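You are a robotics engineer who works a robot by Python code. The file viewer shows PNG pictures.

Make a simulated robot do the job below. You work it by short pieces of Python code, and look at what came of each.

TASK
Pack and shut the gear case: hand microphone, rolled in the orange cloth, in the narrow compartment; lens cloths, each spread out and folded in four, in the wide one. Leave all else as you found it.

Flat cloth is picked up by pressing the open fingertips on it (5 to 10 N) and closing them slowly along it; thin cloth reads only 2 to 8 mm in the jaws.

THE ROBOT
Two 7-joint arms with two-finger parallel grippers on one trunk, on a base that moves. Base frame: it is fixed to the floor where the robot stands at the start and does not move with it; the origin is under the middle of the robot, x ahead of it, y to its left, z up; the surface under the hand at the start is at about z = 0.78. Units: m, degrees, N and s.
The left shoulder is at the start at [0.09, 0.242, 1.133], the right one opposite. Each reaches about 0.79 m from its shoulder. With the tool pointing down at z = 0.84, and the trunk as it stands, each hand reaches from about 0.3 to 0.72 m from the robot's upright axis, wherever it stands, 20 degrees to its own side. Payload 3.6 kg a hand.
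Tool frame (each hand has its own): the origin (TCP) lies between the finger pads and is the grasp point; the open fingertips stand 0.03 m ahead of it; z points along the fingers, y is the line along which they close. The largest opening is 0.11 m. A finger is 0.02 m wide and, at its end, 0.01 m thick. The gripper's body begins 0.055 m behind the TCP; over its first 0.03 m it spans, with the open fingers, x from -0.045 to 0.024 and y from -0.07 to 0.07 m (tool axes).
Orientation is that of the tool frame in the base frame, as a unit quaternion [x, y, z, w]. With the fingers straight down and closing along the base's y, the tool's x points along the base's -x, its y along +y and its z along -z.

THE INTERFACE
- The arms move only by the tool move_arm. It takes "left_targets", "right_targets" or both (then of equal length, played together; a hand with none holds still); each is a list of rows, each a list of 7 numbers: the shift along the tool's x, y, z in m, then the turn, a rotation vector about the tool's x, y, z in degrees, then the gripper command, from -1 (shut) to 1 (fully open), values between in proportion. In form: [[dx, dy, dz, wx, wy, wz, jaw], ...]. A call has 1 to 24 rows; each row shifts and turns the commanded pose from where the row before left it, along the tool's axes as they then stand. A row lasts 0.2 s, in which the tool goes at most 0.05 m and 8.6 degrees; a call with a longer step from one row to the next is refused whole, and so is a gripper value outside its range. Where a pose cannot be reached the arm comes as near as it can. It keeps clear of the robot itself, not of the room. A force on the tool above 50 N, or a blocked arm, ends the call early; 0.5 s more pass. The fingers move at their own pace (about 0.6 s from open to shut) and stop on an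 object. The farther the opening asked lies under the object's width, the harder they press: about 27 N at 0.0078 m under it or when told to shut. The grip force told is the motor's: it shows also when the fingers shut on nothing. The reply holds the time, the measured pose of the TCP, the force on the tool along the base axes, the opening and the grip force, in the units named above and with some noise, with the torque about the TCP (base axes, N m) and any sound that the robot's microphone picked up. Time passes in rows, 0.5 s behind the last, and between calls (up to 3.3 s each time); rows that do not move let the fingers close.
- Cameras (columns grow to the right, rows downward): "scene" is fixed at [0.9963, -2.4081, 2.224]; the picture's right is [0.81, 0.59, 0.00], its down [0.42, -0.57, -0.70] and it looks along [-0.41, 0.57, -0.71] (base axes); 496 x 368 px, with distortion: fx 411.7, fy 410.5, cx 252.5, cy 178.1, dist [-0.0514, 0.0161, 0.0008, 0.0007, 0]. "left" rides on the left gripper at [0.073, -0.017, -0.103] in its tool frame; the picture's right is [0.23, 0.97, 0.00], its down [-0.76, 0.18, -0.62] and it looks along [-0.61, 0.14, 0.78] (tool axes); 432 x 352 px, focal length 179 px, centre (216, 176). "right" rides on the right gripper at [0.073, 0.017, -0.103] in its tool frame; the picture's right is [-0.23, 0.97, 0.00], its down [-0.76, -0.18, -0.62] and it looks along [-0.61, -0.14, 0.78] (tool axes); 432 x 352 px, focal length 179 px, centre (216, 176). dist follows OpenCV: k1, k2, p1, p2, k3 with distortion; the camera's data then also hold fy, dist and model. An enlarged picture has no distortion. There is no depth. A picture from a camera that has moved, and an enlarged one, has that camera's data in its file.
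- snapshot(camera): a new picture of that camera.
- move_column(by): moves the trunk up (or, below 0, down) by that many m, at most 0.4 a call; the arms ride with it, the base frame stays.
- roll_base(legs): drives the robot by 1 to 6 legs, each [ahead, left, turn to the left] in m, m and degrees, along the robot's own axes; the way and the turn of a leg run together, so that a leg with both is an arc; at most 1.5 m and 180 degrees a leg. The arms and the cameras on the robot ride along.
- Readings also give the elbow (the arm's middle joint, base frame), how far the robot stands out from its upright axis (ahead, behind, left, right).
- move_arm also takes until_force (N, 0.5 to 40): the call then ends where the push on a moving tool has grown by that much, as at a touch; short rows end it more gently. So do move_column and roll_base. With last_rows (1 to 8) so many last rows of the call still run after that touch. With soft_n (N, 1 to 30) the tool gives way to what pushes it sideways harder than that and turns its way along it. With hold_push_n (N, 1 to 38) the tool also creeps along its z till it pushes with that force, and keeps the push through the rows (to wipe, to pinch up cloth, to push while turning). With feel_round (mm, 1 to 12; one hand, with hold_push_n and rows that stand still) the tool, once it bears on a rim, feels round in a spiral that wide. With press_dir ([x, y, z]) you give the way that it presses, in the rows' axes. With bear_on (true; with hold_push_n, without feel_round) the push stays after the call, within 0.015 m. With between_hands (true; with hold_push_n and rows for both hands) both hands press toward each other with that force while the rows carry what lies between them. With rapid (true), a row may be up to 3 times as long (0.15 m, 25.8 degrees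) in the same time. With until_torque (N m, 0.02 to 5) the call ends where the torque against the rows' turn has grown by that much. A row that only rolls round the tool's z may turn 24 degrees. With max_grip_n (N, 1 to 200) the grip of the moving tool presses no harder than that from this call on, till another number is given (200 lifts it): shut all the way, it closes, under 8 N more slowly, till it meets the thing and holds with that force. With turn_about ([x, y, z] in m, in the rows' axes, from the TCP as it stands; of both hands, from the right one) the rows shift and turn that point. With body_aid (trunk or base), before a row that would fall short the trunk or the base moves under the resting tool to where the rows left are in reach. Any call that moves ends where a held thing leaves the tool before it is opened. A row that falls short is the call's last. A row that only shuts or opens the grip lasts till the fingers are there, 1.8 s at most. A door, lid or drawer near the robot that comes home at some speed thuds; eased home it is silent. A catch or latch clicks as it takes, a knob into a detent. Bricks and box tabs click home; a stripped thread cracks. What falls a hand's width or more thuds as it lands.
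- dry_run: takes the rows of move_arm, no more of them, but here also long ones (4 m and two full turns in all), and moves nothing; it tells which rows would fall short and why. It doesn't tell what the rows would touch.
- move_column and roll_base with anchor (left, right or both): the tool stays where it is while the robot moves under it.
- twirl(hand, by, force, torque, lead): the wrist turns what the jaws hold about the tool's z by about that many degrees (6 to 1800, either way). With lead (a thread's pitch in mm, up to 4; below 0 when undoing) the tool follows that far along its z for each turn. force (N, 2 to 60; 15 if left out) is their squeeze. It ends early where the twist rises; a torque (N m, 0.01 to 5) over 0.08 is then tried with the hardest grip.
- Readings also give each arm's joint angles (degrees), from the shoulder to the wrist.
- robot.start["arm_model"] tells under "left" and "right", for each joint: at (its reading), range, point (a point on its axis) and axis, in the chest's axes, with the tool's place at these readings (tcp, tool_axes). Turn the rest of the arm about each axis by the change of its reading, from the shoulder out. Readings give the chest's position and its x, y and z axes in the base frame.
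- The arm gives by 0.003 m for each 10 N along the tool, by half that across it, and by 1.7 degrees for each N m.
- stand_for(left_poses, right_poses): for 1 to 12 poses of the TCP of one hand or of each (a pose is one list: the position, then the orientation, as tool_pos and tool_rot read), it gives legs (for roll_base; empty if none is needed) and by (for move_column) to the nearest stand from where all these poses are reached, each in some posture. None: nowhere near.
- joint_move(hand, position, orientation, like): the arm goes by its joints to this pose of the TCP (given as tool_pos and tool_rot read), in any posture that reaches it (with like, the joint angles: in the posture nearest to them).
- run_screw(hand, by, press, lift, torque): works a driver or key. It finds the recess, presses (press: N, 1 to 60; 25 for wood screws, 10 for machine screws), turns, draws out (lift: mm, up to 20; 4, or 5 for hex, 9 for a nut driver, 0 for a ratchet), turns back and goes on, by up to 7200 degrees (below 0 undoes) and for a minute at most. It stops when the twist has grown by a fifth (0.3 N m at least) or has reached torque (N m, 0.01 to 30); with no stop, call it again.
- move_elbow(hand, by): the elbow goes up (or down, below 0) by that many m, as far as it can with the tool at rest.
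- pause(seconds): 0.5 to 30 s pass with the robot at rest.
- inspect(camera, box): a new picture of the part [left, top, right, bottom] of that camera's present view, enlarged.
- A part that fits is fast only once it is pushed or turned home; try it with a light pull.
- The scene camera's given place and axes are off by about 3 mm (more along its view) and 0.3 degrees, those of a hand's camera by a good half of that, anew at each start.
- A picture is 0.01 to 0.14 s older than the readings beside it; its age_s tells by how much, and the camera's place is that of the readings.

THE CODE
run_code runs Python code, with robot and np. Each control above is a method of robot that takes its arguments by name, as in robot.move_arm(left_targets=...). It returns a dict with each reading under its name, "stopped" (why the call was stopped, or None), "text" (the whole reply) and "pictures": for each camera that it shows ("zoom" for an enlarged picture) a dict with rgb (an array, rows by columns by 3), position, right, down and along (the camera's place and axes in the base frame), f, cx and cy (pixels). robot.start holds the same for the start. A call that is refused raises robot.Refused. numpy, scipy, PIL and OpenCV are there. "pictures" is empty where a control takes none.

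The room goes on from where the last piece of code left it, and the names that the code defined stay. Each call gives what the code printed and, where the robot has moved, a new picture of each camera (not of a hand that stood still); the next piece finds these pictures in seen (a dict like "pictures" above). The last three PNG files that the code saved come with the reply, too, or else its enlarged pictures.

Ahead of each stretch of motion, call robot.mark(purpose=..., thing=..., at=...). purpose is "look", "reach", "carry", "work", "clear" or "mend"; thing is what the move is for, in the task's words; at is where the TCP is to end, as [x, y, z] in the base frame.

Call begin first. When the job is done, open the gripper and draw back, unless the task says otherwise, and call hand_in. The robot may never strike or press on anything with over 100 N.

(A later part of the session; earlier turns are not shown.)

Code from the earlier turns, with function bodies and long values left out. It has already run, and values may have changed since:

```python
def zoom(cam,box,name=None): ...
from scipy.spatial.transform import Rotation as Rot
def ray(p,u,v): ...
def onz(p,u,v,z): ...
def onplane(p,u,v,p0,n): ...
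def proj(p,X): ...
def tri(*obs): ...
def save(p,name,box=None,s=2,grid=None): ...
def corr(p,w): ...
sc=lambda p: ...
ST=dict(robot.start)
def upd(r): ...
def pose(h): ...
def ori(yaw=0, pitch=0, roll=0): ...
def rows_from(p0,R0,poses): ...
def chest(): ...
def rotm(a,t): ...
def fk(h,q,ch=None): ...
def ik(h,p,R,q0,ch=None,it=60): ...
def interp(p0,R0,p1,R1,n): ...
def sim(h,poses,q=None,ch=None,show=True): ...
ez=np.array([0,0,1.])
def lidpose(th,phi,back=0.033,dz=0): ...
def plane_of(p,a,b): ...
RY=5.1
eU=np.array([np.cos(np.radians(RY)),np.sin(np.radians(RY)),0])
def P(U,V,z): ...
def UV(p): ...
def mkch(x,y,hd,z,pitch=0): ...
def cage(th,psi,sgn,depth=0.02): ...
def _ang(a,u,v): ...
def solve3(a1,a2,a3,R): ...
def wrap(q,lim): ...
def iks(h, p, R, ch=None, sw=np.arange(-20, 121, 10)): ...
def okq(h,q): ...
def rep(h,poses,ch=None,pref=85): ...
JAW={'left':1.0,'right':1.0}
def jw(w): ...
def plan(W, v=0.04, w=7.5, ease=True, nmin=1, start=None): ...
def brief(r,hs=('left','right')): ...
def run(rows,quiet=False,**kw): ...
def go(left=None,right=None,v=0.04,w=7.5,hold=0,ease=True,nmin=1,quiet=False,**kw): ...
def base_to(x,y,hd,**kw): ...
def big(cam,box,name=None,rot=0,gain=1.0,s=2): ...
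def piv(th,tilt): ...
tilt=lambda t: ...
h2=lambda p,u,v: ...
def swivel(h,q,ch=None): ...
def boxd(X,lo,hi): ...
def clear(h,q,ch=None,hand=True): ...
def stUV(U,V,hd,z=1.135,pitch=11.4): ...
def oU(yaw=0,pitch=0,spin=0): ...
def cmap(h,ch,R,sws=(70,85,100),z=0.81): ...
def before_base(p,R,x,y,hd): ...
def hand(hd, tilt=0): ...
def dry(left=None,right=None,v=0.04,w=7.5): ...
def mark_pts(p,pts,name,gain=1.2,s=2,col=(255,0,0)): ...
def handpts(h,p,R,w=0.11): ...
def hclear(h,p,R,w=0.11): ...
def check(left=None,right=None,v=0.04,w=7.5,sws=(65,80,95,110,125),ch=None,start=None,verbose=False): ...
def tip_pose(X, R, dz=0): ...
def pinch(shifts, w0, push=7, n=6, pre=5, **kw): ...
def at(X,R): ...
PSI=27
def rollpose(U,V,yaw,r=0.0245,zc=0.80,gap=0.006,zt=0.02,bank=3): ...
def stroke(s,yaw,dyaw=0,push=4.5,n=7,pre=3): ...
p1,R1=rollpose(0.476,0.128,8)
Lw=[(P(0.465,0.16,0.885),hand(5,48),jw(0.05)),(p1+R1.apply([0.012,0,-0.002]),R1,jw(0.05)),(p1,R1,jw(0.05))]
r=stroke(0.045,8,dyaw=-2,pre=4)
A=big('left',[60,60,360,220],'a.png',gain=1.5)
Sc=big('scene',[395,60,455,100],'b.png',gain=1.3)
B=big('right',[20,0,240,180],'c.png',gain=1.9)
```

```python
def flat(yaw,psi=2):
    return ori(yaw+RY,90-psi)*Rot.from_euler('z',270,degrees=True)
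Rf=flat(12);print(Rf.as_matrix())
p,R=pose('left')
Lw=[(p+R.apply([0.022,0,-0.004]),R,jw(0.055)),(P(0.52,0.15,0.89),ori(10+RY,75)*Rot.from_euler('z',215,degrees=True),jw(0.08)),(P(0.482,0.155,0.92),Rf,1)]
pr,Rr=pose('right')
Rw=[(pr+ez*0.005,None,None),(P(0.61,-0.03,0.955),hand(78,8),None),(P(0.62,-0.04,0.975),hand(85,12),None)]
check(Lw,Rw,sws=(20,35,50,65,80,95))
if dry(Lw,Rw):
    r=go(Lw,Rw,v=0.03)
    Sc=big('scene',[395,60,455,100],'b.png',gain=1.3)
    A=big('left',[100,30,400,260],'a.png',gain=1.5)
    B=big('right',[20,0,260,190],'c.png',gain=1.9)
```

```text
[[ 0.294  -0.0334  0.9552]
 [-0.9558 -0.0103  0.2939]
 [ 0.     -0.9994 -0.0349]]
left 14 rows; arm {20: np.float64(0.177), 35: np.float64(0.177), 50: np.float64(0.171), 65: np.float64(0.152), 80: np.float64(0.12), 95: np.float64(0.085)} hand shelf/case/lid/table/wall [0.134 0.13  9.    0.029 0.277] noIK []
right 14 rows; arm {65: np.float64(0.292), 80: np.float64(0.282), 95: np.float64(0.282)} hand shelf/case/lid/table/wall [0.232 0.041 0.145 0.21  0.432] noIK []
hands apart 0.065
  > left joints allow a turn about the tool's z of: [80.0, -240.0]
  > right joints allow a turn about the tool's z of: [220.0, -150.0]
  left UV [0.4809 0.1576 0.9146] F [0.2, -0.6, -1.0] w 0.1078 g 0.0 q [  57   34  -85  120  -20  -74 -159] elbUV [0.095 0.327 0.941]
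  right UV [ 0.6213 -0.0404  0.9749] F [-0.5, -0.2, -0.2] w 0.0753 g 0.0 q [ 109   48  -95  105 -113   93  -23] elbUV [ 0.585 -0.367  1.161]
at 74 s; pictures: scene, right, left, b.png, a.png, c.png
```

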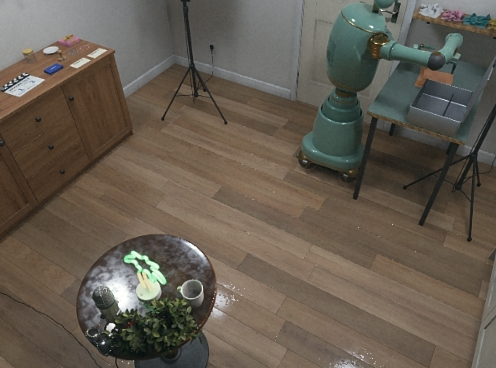

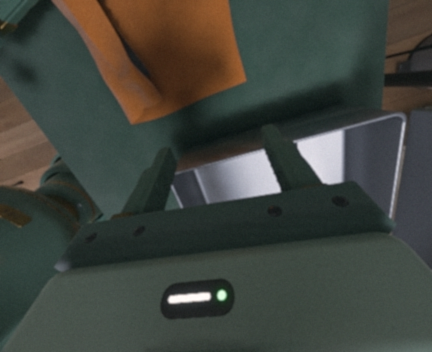

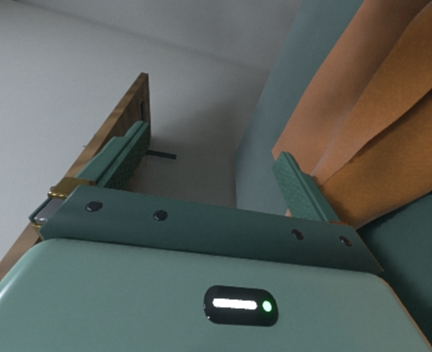

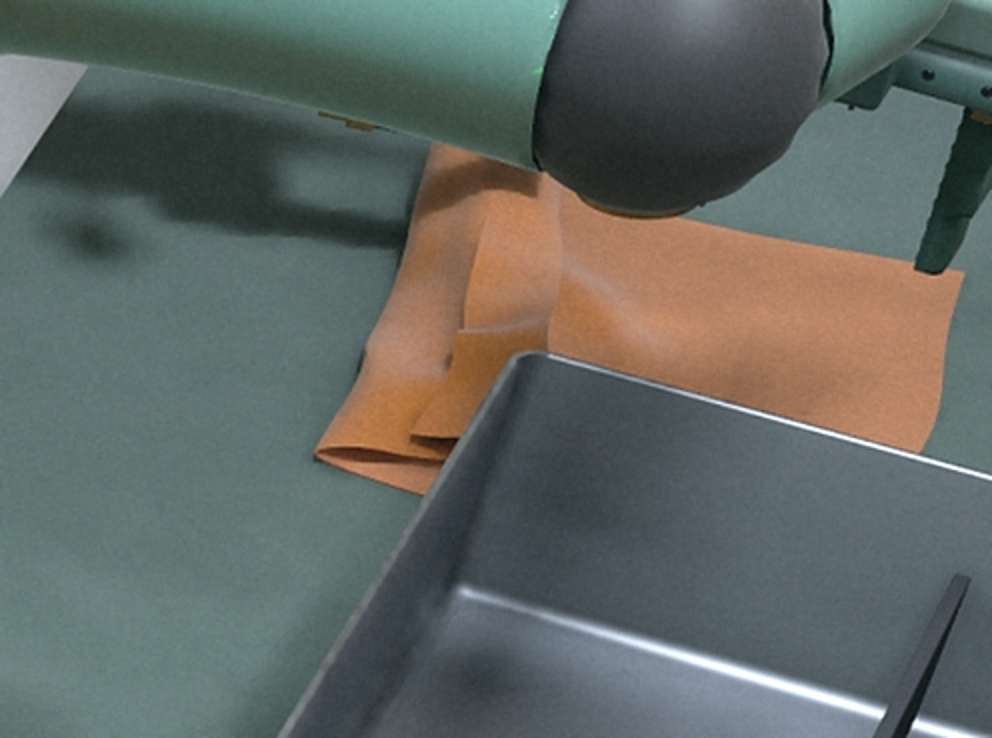

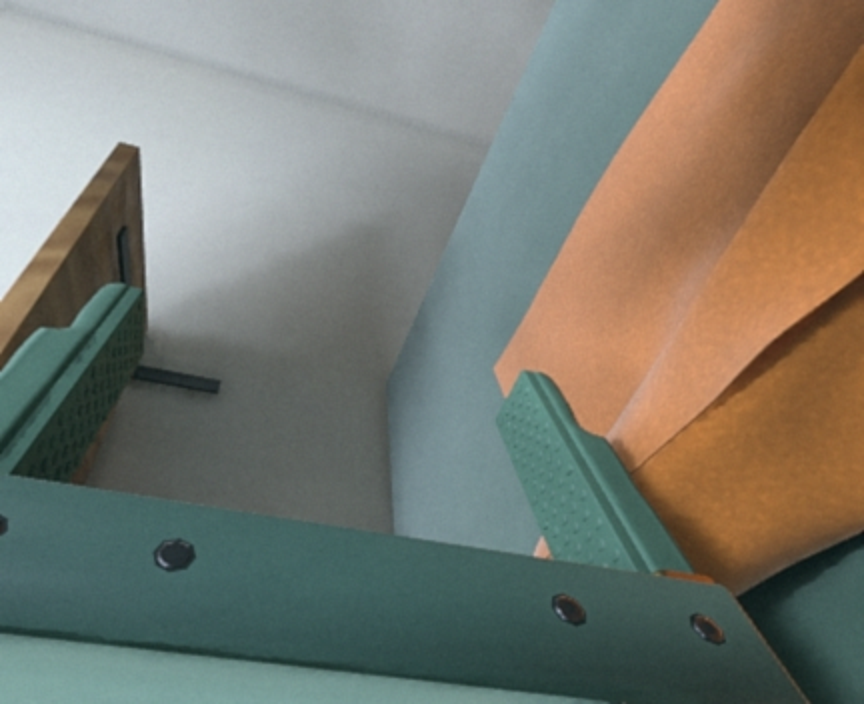

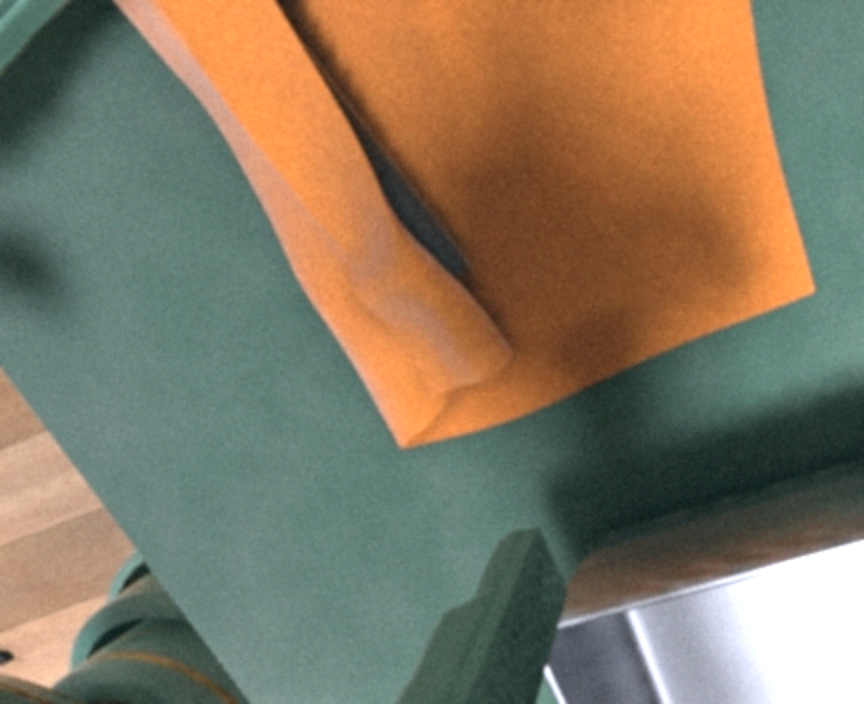

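```python
def axis_from_sil(p,pts,r,zc,sign):
    out=[]
    for u,v in pts:
        o,d=ray(p,u/2,v/2);dU=d@eU;dz=d[2];X=onz(p,u/2,v/2,zc)
        out.append(UV(X)+np.array([sign*r*np.hypot(dU,dz)/abs(dz),0,0]))
    return np.array(out)
print(axis_from_sil(B,[(295,30),(345,115),(400,182),(468,262)],0.018,0.799,-1))
print('flap',[UV(onz(*h2(B,u,v),0.808)) for u,v in[(278,5),(345,122),(385,198),(455,275),(513,352)]])
print('back',[UV(onz(*h2(B,u,v),0.79)) for u,v in[(115,3),(205,110),(297,272),(402,447)]])
print('corner',UV(onz(*h2(B,815,292),0.777)),UV(onz(*h2(Sc,962,271),0.777)))
print('scene back',[UV(onz(*h2(Sc,u,v),0.79)) for u,v in[(431,147),(405,250),(365,350),(314,456)]])
print('scene hem',[UV(onz(*h2(Sc,u,v),0.82)) for u,v in[(486,212),(468,280),(465,325)]])
print(UV(pose('left')[0]))
```

```text
[[0.4984 0.1404 0.799 ]
 [0.5024 0.1138 0.799 ]
 [0.5118 0.0892 0.799 ]
 [0.5248 0.057  0.799 ]]
flap [array([0.5201, 0.1438, 0.808 ]), array([0.5245, 0.1088, 0.808 ]), array([0.5265, 0.0841, 0.808 ]), array([0.5399, 0.0531, 0.808 ]), array([0.5497, 0.0209, 0.808 ])]
back [array([0.455 , 0.1725, 0.79  ]), array([0.4669, 0.1359, 0.79  ]), array([0.4695, 0.078 , 0.79  ]), array([0.4755, 0.0007, 0.79  ])]
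corner [0.6751 0.0037 0.777 ] [0.6602 0.275  0.777 ]
scene back [array([0.448 , 0.2424, 0.79  ]), array([0.461, 0.154, 0.79 ]), array([0.4679, 0.0687, 0.79  ]), array([ 0.472 , -0.0197,  0.79  ])]
scene hem [array([0.4879, 0.1446, 0.82  ]), array([0.4955, 0.0882, 0.82  ]), array([0.5034, 0.0535, 0.82  ])]
[0.4809 0.1576 0.9146]
at 74 s; pictures: none, as the robot has not moved
```

```python
def hv(yaw): return Rot.from_euler('z',yaw+RY,degrees=True).apply([1,0,0])
def stroke2(L,yaw,dyaw=0,push=4,n=8,pre=4,drop=0.0):
    p,R=pose('left');poses=[];pp=p.copy()
    for k in range(n):
        pp=pp+L/n*hv(yaw+dyaw*(k+.5)/n)-ez*drop/n;poses.append((pp,Rot.from_euler('z',dyaw*(k+1)/n,degrees=True)*R,1))
    return run({'left':[[0,0,0,0,0,0,1]]*pre+rows_from(p,R,poses)},hold_push_n=push,press_dir=[0,1,0])
Rf=flat(15);p1=P(0.493,0.148,0.904)-0.003*hv(15)
if dry([(p1,Rf,1),(p1+0.1*hv(13)-ez*0.01,flat(11),1)]):
    r=go([(p1,Rf,1)],v=0.012,quiet=True)
    r=stroke2(0.10,15,-4,drop=0.002);print(r['left_torque'])
    Sc=big('scene',[395,60,455,100],'b.png',gain=1.3)
    B=big('right',[20,0,260,190],'c.png',gain=1.9)
```

```text
> left joints allow a turn about the tool's z of: [70.0, -210.0]
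  left UV [0.5875 0.1687 0.8817] F [0.3, -0.4, -1.0] w 0.1078 g 0.0 q [  63   21  -86   92  -24  -59 -155] elbUV [0.168 0.294 0.948]
[0.06, -0.19, 0.03]
at 77 s; pictures: scene, left, b.png, c.png
```

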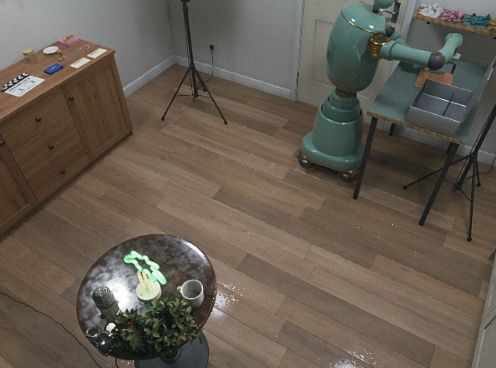

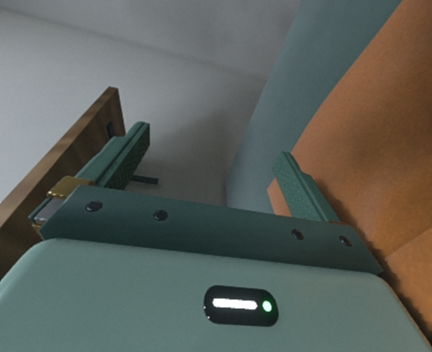

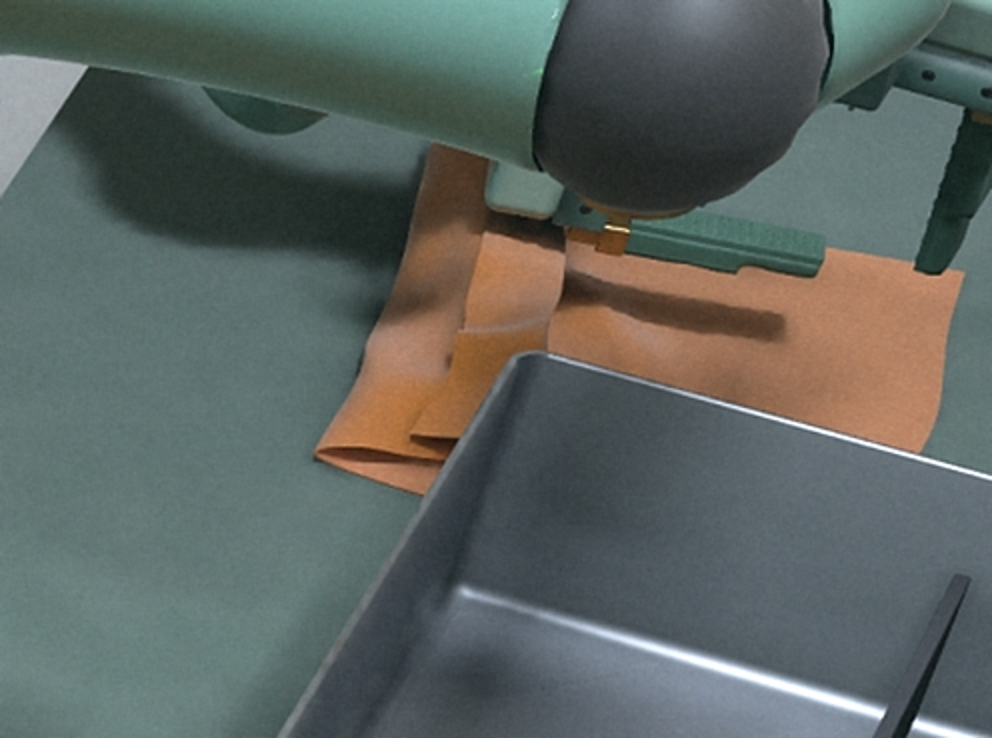

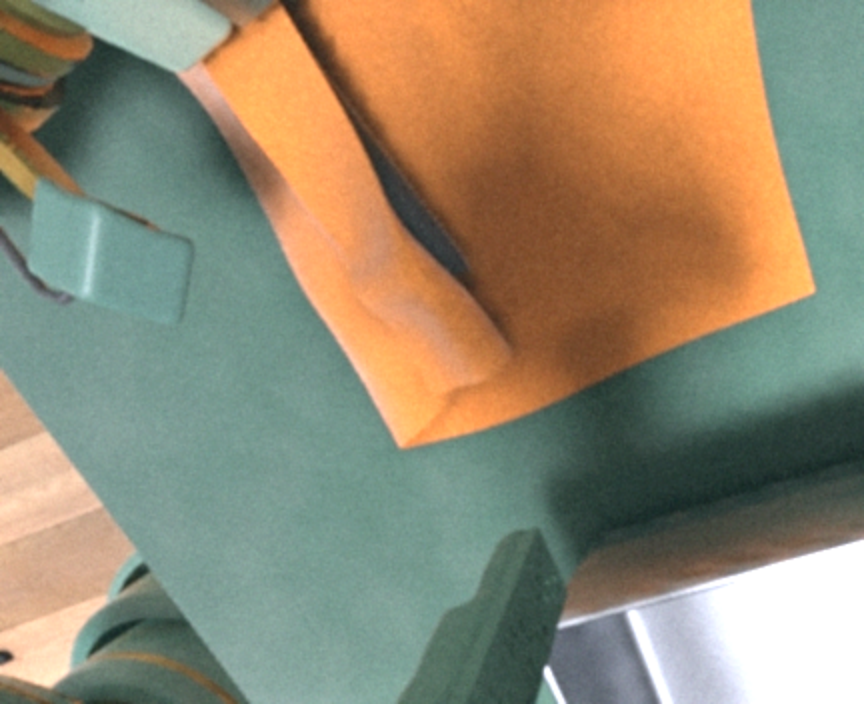

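```python
o,nn=plane_of(Sc,(486/2,212/2),(466/2,295/2))
print('hem',[UV(onplane(*h2(A,u,v),o,nn)) for u,v in[(640,468),(720,398),(780,335),(860,275)]])
p,R=pose('left');xt=R.apply([1,0,0])
for u,v in[(630,263),(735,273),(745,268),(812,277),(824,262),(610,252),(500,215),(545,220)]:
    X=onplane(*h2(Sc,u,v),p+xt*(0.01 if u>600 else 0.024),xt);print((u,v),R.inv().apply(X-p),round(X[2],4))
Sc2=big('scene',[415,66,450,90],'b.png',gain=1.5)
```

```text
hem [array([0.4853, 0.1608, 0.8246]), array([0.4894, 0.1344, 0.8205]), array([0.4921, 0.1158, 0.8204]), array([0.4947, 0.1   , 0.8152])]
(630, 263) [ 0.01    0.0723 -0.0413] 0.8109
(735, 273) [ 0.01    0.0679 -0.002 ] 0.8139
(745, 268) [0.01   0.065  0.0009] 0.8167
(812, 277) [0.01   0.0633 0.0261] 0.8175
(824, 262) [0.01   0.0561 0.0282] 0.8247
(610, 252) [ 0.01    0.0693 -0.0501] 0.8142
(500, 215) [ 0.024   0.0553 -0.0966] 0.8299
(545, 220) [ 0.024   0.0537 -0.0795] 0.8309
at 77 s; pictures: b.png
```

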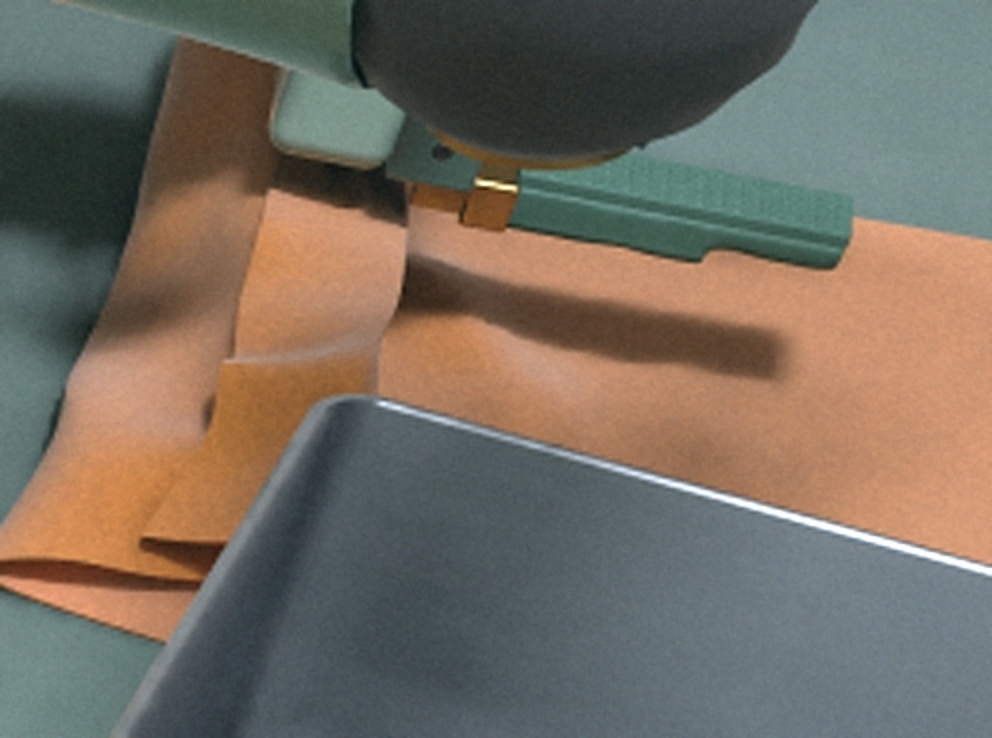

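```python
p,R=pose('left');Rf=flat(15,6);p1=P(0.494,0.148,0.897)+0.004*hv(15)
Lw=[(p+ez*0.018,flat(11,4),1),((p+p1)/2+ez*0.016,flat(13,5),1),(p1+ez*0.003,Rf,1)]
if dry(Lw):
    r=go(Lw,v=0.03,quiet=True)
    r=go([(p1-ez*0.016,Rf,1)],v=0.005,ease=False,until_force=3)
    print(r['left_torque'])
    if r['stopped']:
        r=stroke2(0.085,15,-4,pre=2,n=8);print(r['left_torque'])
    Sc=big('scene',[395,60,455,100],'b.png',gain=1.3)
    B=big('right',[20,0,260,190],'c.png',gain=1.9)
```

```text
STOPPED: stopped in row 4 (left hand): the force on the tool changed by as much as was asked; the commanded pose now lies on the row's line, as far along as the tool got
  > left joints allow a turn about the tool's z of: [80.0, -230.0]
  > stopped in row 4 (left hand): the force on the tool changed by as much as was asked; the commanded pose now lies on the row's line, as far along as the tool got
  left UV [0.4983 0.1487 0.8868] F [-0.7, -0.3, 3.2] w 0.1095 g 0.1 q [  62   29  -92  114  -12  -82 -154] elbUV [0.13  0.318 0.947]
[0.03, 0.03, 0.01]
  > left joints allow a turn about the tool's z of: [70.0, -220.0]
  left UV [0.5802 0.1671 0.8822] F [-1.4, 0.1, 3.7] w 0.1092 g 0.1 q [  70   22  -93   96  -14  -64 -154] elbUV [0.177 0.308 0.973]
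[-0.01, 0.2, -0.04]
at 83 s; pictures: scene, left, b.png, c.png
```

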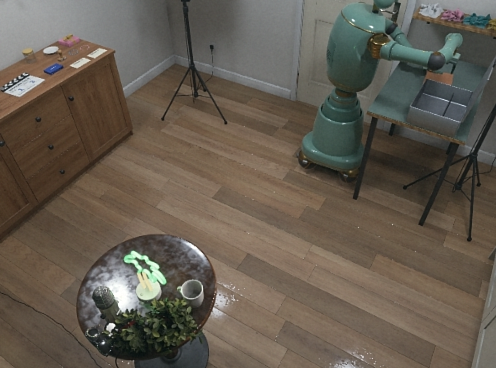

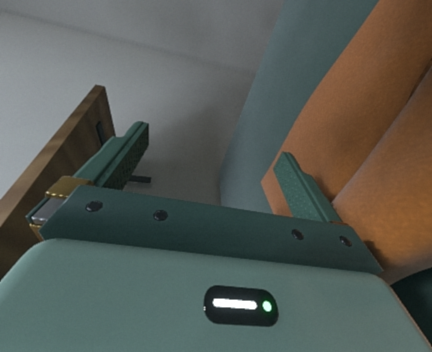

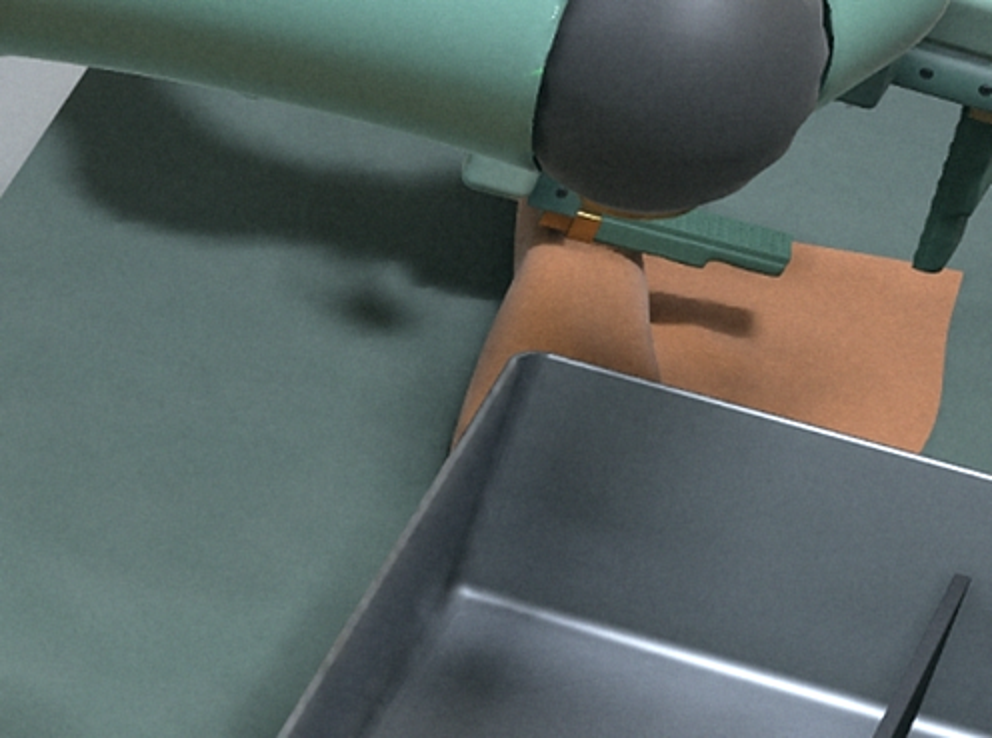

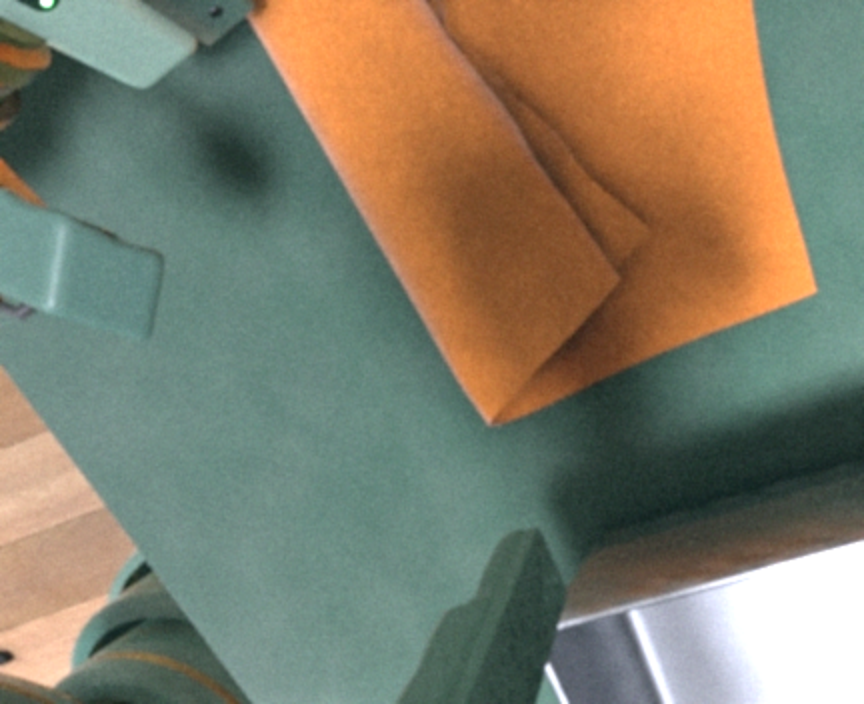

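```python
print('back',[UV(onz(*h2(B,u,v),0.795)) for u,v in[(252,22),(350,195),(490,424)]])
print('front',[UV(onz(*h2(B,u,v),0.795)) for u,v in[(427,5),(510,115),(619,275)]],'tail',[UV(onz(*h2(B,u,v),0.782)) for u,v in[(520,97),(650,232)]])
print('scene back',[UV(onz(*h2(Sc,u,v),0.795)) for u,v in[(517,205),(514,275),(480,355),(452,450)]],'front',[UV(onz(*h2(Sc,u,v),0.795)) for u,v in[(642,260),(650,325),(660,378)]])
A=big('left',[240,60,432,300],'a.png',gain=1.5)
```

```text
back [array([0.502 , 0.1497, 0.795 ]), array([0.5077, 0.0934, 0.795 ]), array([ 0.5217, -0.0019,  0.795 ])]
front [array([0.5647, 0.1332, 0.795 ]), array([0.5792, 0.0959, 0.795 ]), array([0.5989, 0.0347, 0.795 ])] tail [array([0.5825, 0.1035, 0.782 ]), array([0.6149, 0.0464, 0.782 ])]
scene back [array([0.4923, 0.2034, 0.795 ]), array([0.5055, 0.1472, 0.795 ]), array([0.5097, 0.0789, 0.795 ]), array([0.5186, 0.003 , 0.795 ])] front [array([0.5475, 0.1849, 0.795 ]), array([0.5627, 0.1357, 0.795 ]), array([0.576 , 0.0972, 0.795 ])]
at 83 s; pictures: a.png
```

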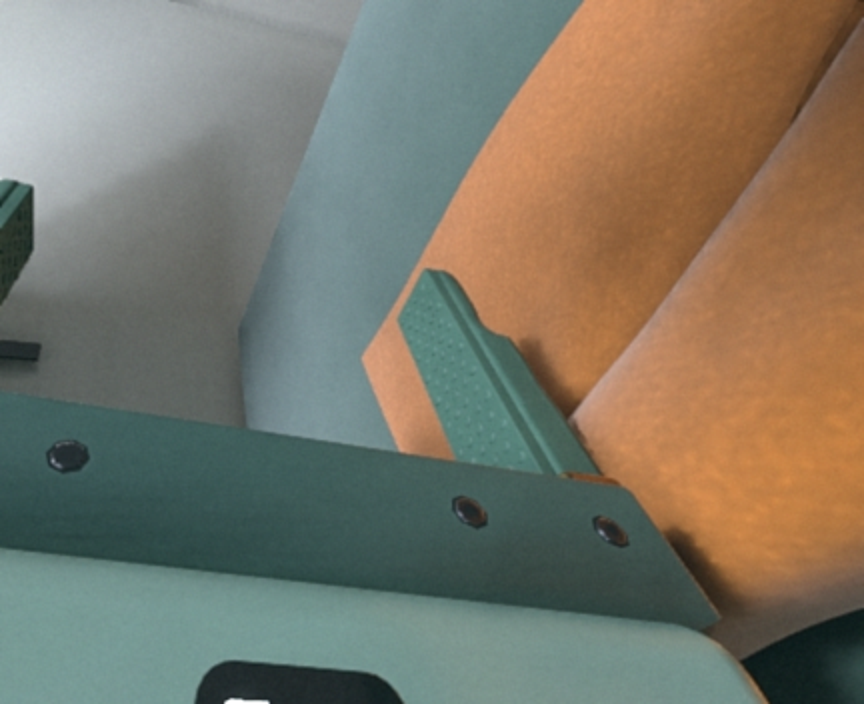

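```python
def restroke(U,V,yaw,L=0.09,dyaw=-4,ztop=0.826,push=4,lift=0.018):
    p,R=pose('left');Rf=flat(yaw,6);p1=P(U,V,ztop+0.068+0.005)+0.002*hv(yaw)
    zz=max(p[2]+lift,p1[2]+0.004)
    Lw=[(np.r_[p[:2]*0.9+p1[:2]*0.1,zz],R,1),(np.r_[p[:2]*0.3+p1[:2]*0.7,zz+0.002],Rf,1),(p1,Rf,1)]
    if not dry(Lw+[(p1+L*hv(yaw)-ez*0.01,flat(yaw+dyaw,6),1)]): return
    r=go(Lw,v=0.03,quiet=True)
    r=go([(p1-ez*0.02,Rf,1)],v=0.005,ease=False,until_force=3,quiet=True)
    print('touch z',pose('left')[0][2]-0.068,r['left_torque'])
    if r['stopped']:
        r=stroke2(L,yaw,dyaw,pre=1,n=8,push=push);print(r['left_torque'])
        p,R=pose('left');print('swivel',swivel('left',ST['left_joint angles']),clear('left',ST['left_joint angles']))
    return r
r=restroke(0.52,0.193,10,dyaw=-5)
Sc=big('scene',[405,60,465,100],'b.png',gain=1.3)
B=big('right',[20,0,260,190],'c.png',gain=1.9)
```

```text
STOPPED: stopped in row 4 (left hand): the force on the tool changed by as much as was asked; the commanded pose now lies on the row's line, as far along as the tool got
  > left joints allow a turn about the tool's z of: [70.0, -260.0]
  > stopped in row 4 (left hand): the force on the tool changed by as much as was asked; the commanded pose now lies on the row's line, as far along as the tool got
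  left UV [0.522  0.1937 0.8893] F [0.4, 0.0, 0.5] w 0.1098 g 0.1 q [  68   34  -93  109  -16  -65 -153] elbUV [0.123 0.344 0.98 ]
touch z 0.8212999999999999 [0.02, -0.01, 0.01]
  > left joints allow a turn about the tool's z of: [70.0, -260.0]
  left UV [0.611  0.2046 0.885 ] F [-0.5, -0.1, 1.6] w 0.1098 g 0.0 q [  75   24  -94   87  -22  -46 -150] elbUV [0.181 0.321 0.996]
[-0.03, 0.13, -0.01]
swivel 96.74609598727217 0.06982833443361176
at 88 s; pictures: scene, left, b.png, c.png
```

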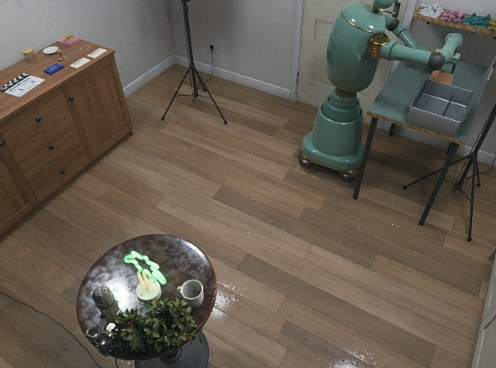

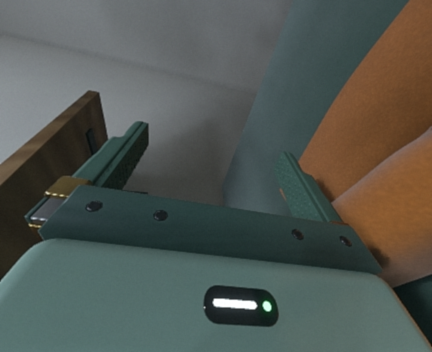

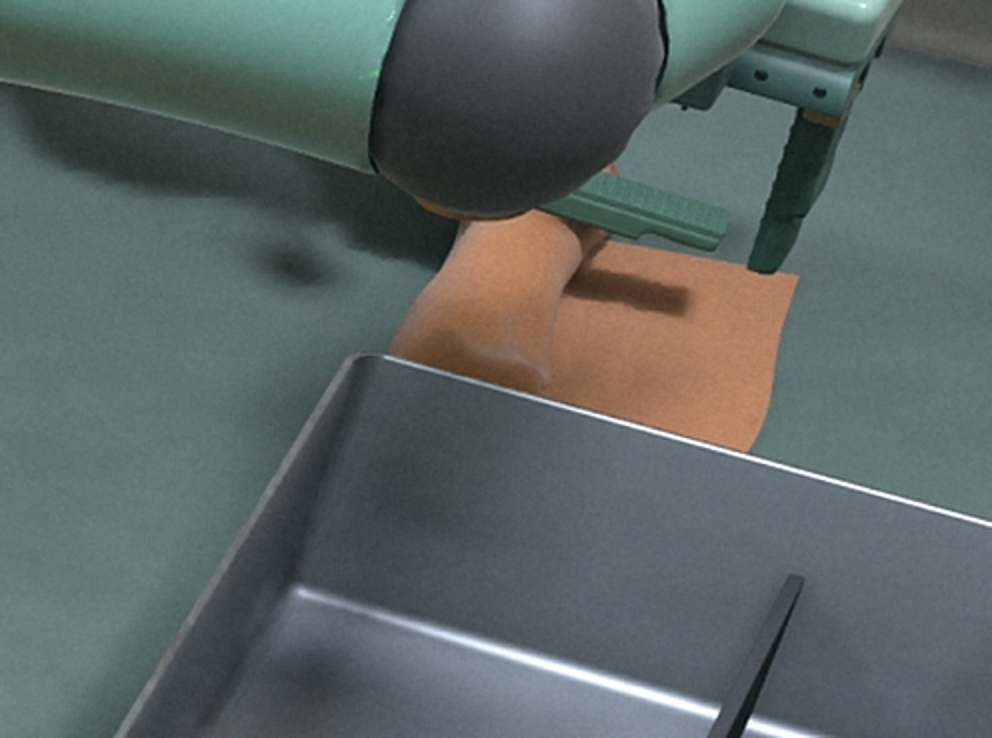

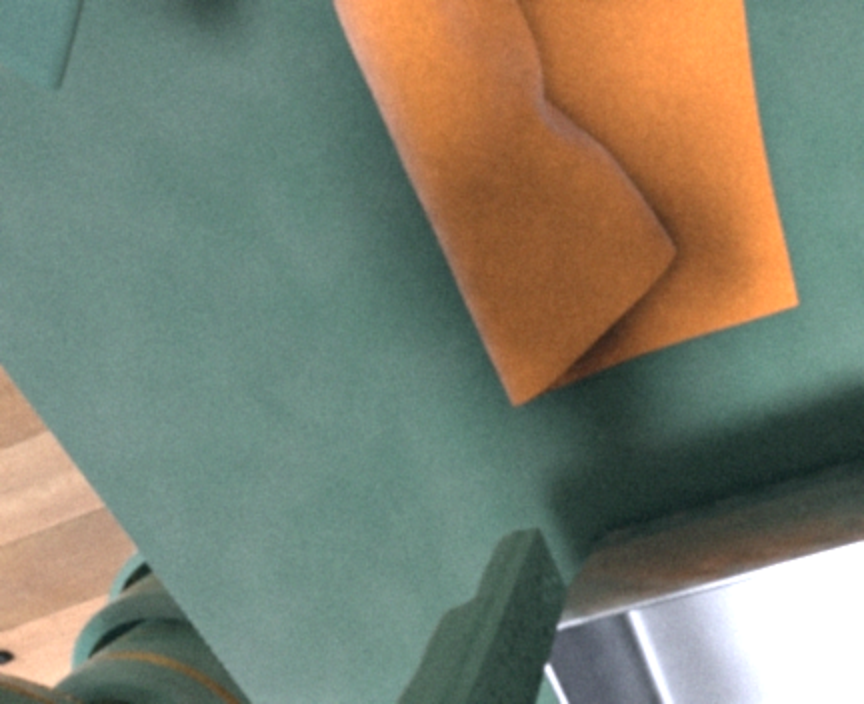

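```python
print('back',[UV(onz(*h2(B,u,v),0.795)) for u,v in[(337,10),(420,200),(515,404)]])
print('front',[UV(onz(*h2(B,u,v),0.795)) for u,v in[(520,10),(544,95),(605,150),(676,250)]],'corner',UV(onz(*h2(B,797,303),0.777)))
print('scene back',[UV(onz(*h2(Sc,u,v),0.795)) for u,v in[(462,225),(440,275),(392,352)]],'front',[UV(onz(*h2(Sc,u,v),0.795)) for u,v in[(612,175),(582,250),(556,310),(552,385)]],UV(onz(*h2(Sc,797,275),0.777)))
A=big('left',[240,30,432,300],'a.png',gain=1.5)
B2=big('right',[90,0,230,110],'b.png',gain=2.0)
```

```text
back [array([0.5334, 0.1426, 0.795 ]), array([0.5336, 0.0833, 0.795 ]), array([0.5365, 0.0026, 0.795 ])]
front [array([0.5955, 0.1215, 0.795 ]), array([0.5938, 0.0973, 0.795 ]), array([0.6091, 0.075 , 0.795 ]), array([0.624 , 0.0359, 0.795 ])] corner [0.6663 0.0026 0.777 ]
scene back [array([0.5349, 0.2106, 0.795 ]), array([0.5369, 0.1663, 0.795 ]), array([0.5352, 0.0969, 0.795 ])] front [array([0.5787, 0.2822, 0.795 ]), array([0.5822, 0.2149, 0.795 ]), array([0.5843, 0.1622, 0.795 ]), array([0.5965, 0.1036, 0.795 ])] [0.6609 0.2727 0.777 ]
at 88 s; pictures: a.png, b.png
```

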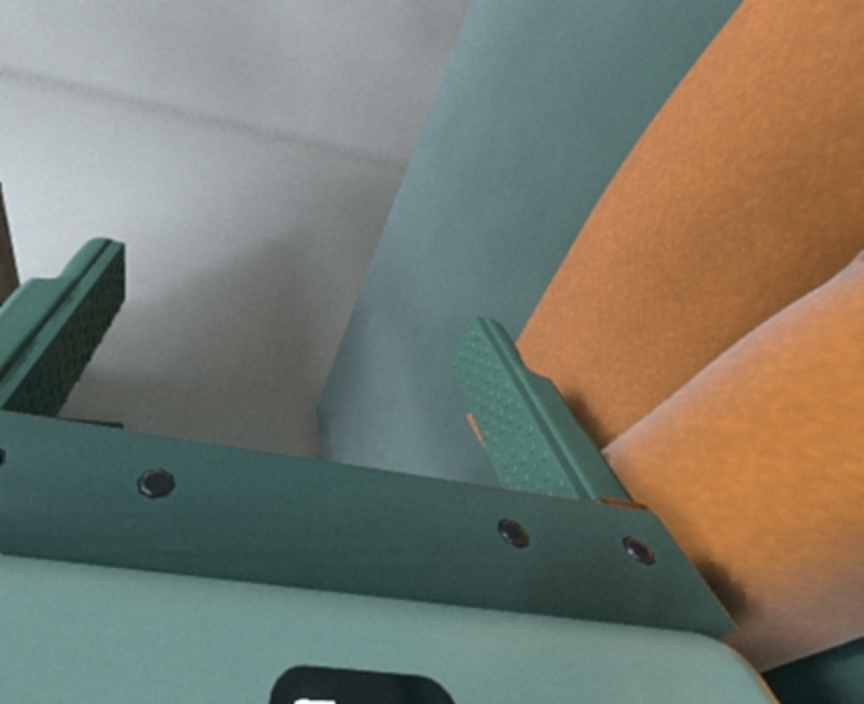

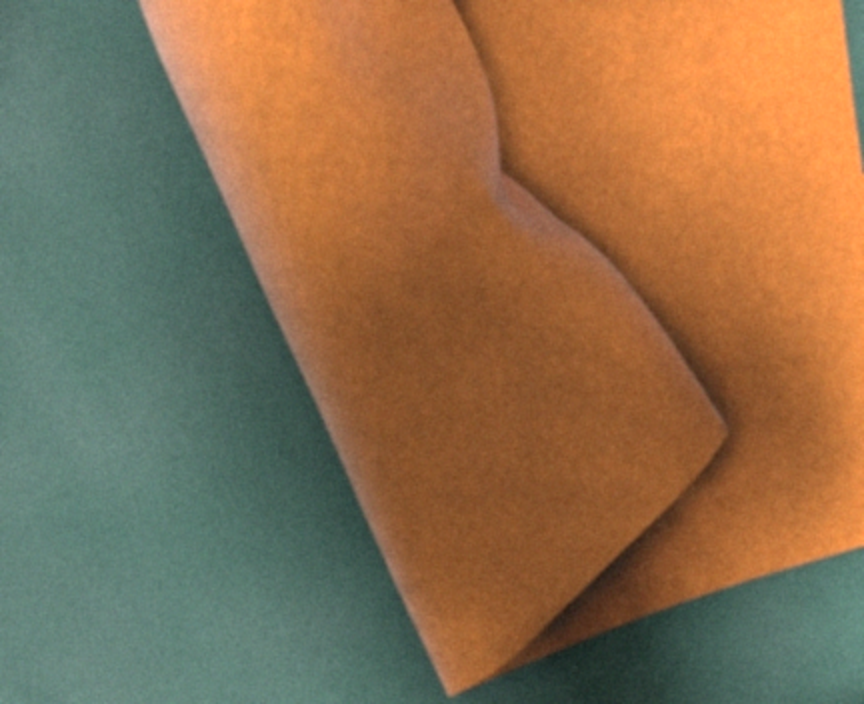

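```python
r=restroke(0.563,0.17,3,dyaw=-3,ztop=0.823,L=0.092,push=4.5,lift=0.016)
Sc=big('scene',[410,60,470,100],'b.png',gain=1.3)
B=big('right',[60,0,300,190],'c.png',gain=1.9)
```

```text
STOPPED: stopped in row 4 (left hand): the force on the tool changed by as much as was asked; the commanded pose now lies on the row's line, as far along as the tool got
  > left joints allow a turn about the tool's z of: [70.0, -250.0]
  > stopped in row 4 (left hand): the force on the tool changed by as much as was asked; the commanded pose now lies on the row's line, as far along as the tool got
  left UV [0.5651 0.1701 0.8878] F [0.3, -0.5, 1.1] w 0.1098 g 0.2 q [  72   28  -95  100  -20  -54 -153] elbUV [0.158 0.331 0.988]
touch z 0.8198000000000001 [0.01, 0.07, 0.09]
  > left joints allow a turn about the tool's z of: [70.0, -270.0]
  left UV [0.6563 0.1722 0.8824] F [-0.4, -0.6, 3.7] w 0.1092 g 0.0 q [  76   15  -95   74  -27  -37 -148] elbUV [0.219 0.289 0.999]
[-0.01, 0.2, 0.06]
swivel 98.9995212969839 0.056092658390519703
at 93 s; pictures: scene, left, b.png, c.png
```

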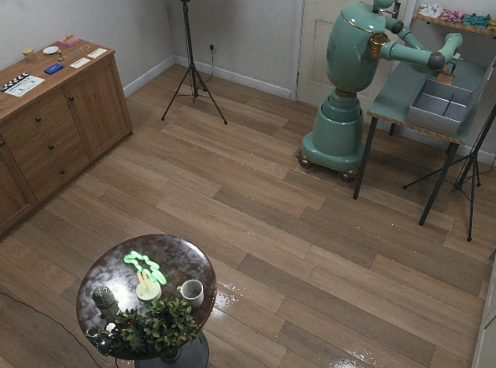

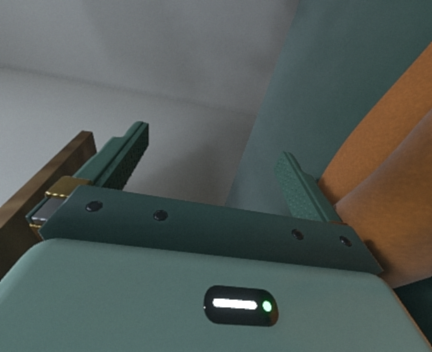

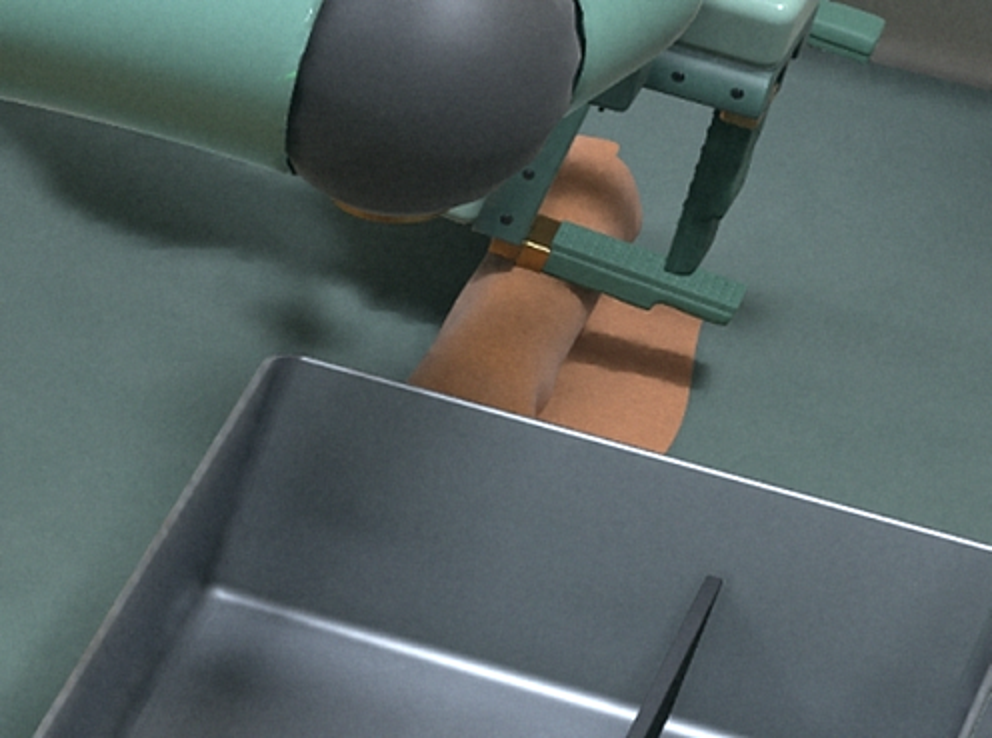

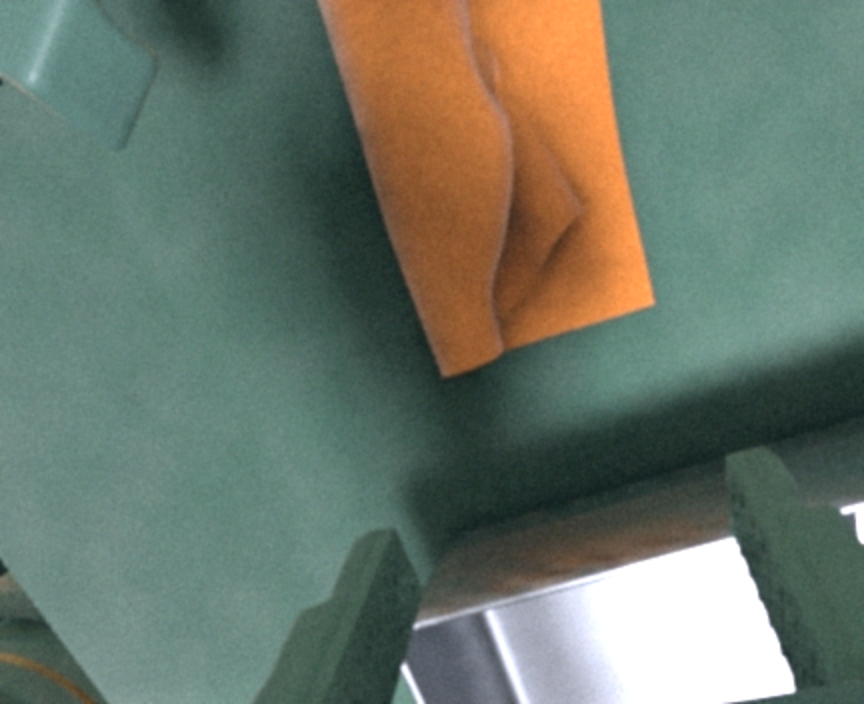

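```python
print('back',[UV(onz(*h2(B,u,v),0.795)) for u,v in[(320,5),(380,200),(442,377)]])
print('front',[UV(onz(*h2(B,u,v),0.795)) for u,v in[(467,5),(490,90),(513,170),(494,290),(503,352)]],'edge',[UV(onz(*h2(B,u,v),0.777)) for u,v in[(602,5),(620,150),(655,303)]])
print('scene back',[UV(onz(*h2(Sc,u,v),0.795)) for u,v in[(485,258),(445,325),(412,382)]],'front',[UV(onz(*h2(Sc,u,v),0.795)) for u,v in[(618,150),(640,205),(598,298),(562,365),(537,412)]])
print('edge',[UV(onz(*h2(Sc,u,v),0.777)) for u,v in[(698,322),(688,400),(666,450)]])
```

```text
back [array([0.5771, 0.129 , 0.795 ]), array([0.5727, 0.0702, 0.795 ]), array([0.5709, 0.0031, 0.795 ])]
front [array([0.6262, 0.1122, 0.795 ]), array([0.6256, 0.0879, 0.795 ]), array([0.6254, 0.0628, 0.795 ]), array([0.6043, 0.0273, 0.795 ]), array([0.5998, 0.0044, 0.795 ])] edge [array([0.6724, 0.1025, 0.777 ]), array([0.667 , 0.0588, 0.777 ]), array([0.6669, 0.0022, 0.777 ])]
scene back [array([0.5782, 0.2064, 0.795 ]), array([0.5767, 0.1456, 0.795 ]), array([0.5758, 0.0953, 0.795 ])] front [array([0.6054, 0.3223, 0.795 ]), array([0.6234, 0.281 , 0.795 ]), array([0.6252, 0.1975, 0.795 ]), array([0.6245, 0.138 , 0.795 ]), array([0.624 , 0.0973, 0.795 ])]
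edge [array([0.6627, 0.2324, 0.777 ]), array([0.6724, 0.1692, 0.777 ]), array([0.673 , 0.1266, 0.777 ])]
at 93 s; pictures: none, as the robot has not moved
```

```python
r=restroke(0.602,0.148,2,dyaw=-1,ztop=0.822,L=0.095,push=4.5,lift=0.016)
Sc=big('scene',[415,60,475,100],'b.png',gain=1.3)
B=big('right',[60,0,300,190],'c.png',gain=1.9)
```

```text
STOPPED: stopped in row 4 (left hand): the force on the tool changed by as much as was asked; the commanded pose now lies on the row's line, as far along as the tool got
  > left joints allow a turn about the tool's z of: [70.0, -230.0]
  > stopped in row 4 (left hand): the force on the tool changed by as much as was asked; the commanded pose now lies on the row's line, as far along as the tool got
  left UV [0.6037 0.1476 0.8868] F [-0.4, 0.3, 0.6] w 0.1098 g 0.1 q [  74   21  -96   91  -19  -51 -153] elbUV [0.192 0.308 0.989]
touch z 0.8188 [0.0, -0.03, -0.04]
  > left joints allow a turn about the tool's z of: [70.0, -260.0]
  left UV [0.698 0.151 0.881] F [-0.6, -0.3, 1.3] w 0.1098 g 0.1 q [  77    5  -95   61  -29  -34 -146] elbUV [0.254 0.246 0.999]
[0.01, 0.08, 0.04]
swivel 99.86895651887717 0.053351645134481596
at 97 s; pictures: scene, left, b.png, c.png
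```

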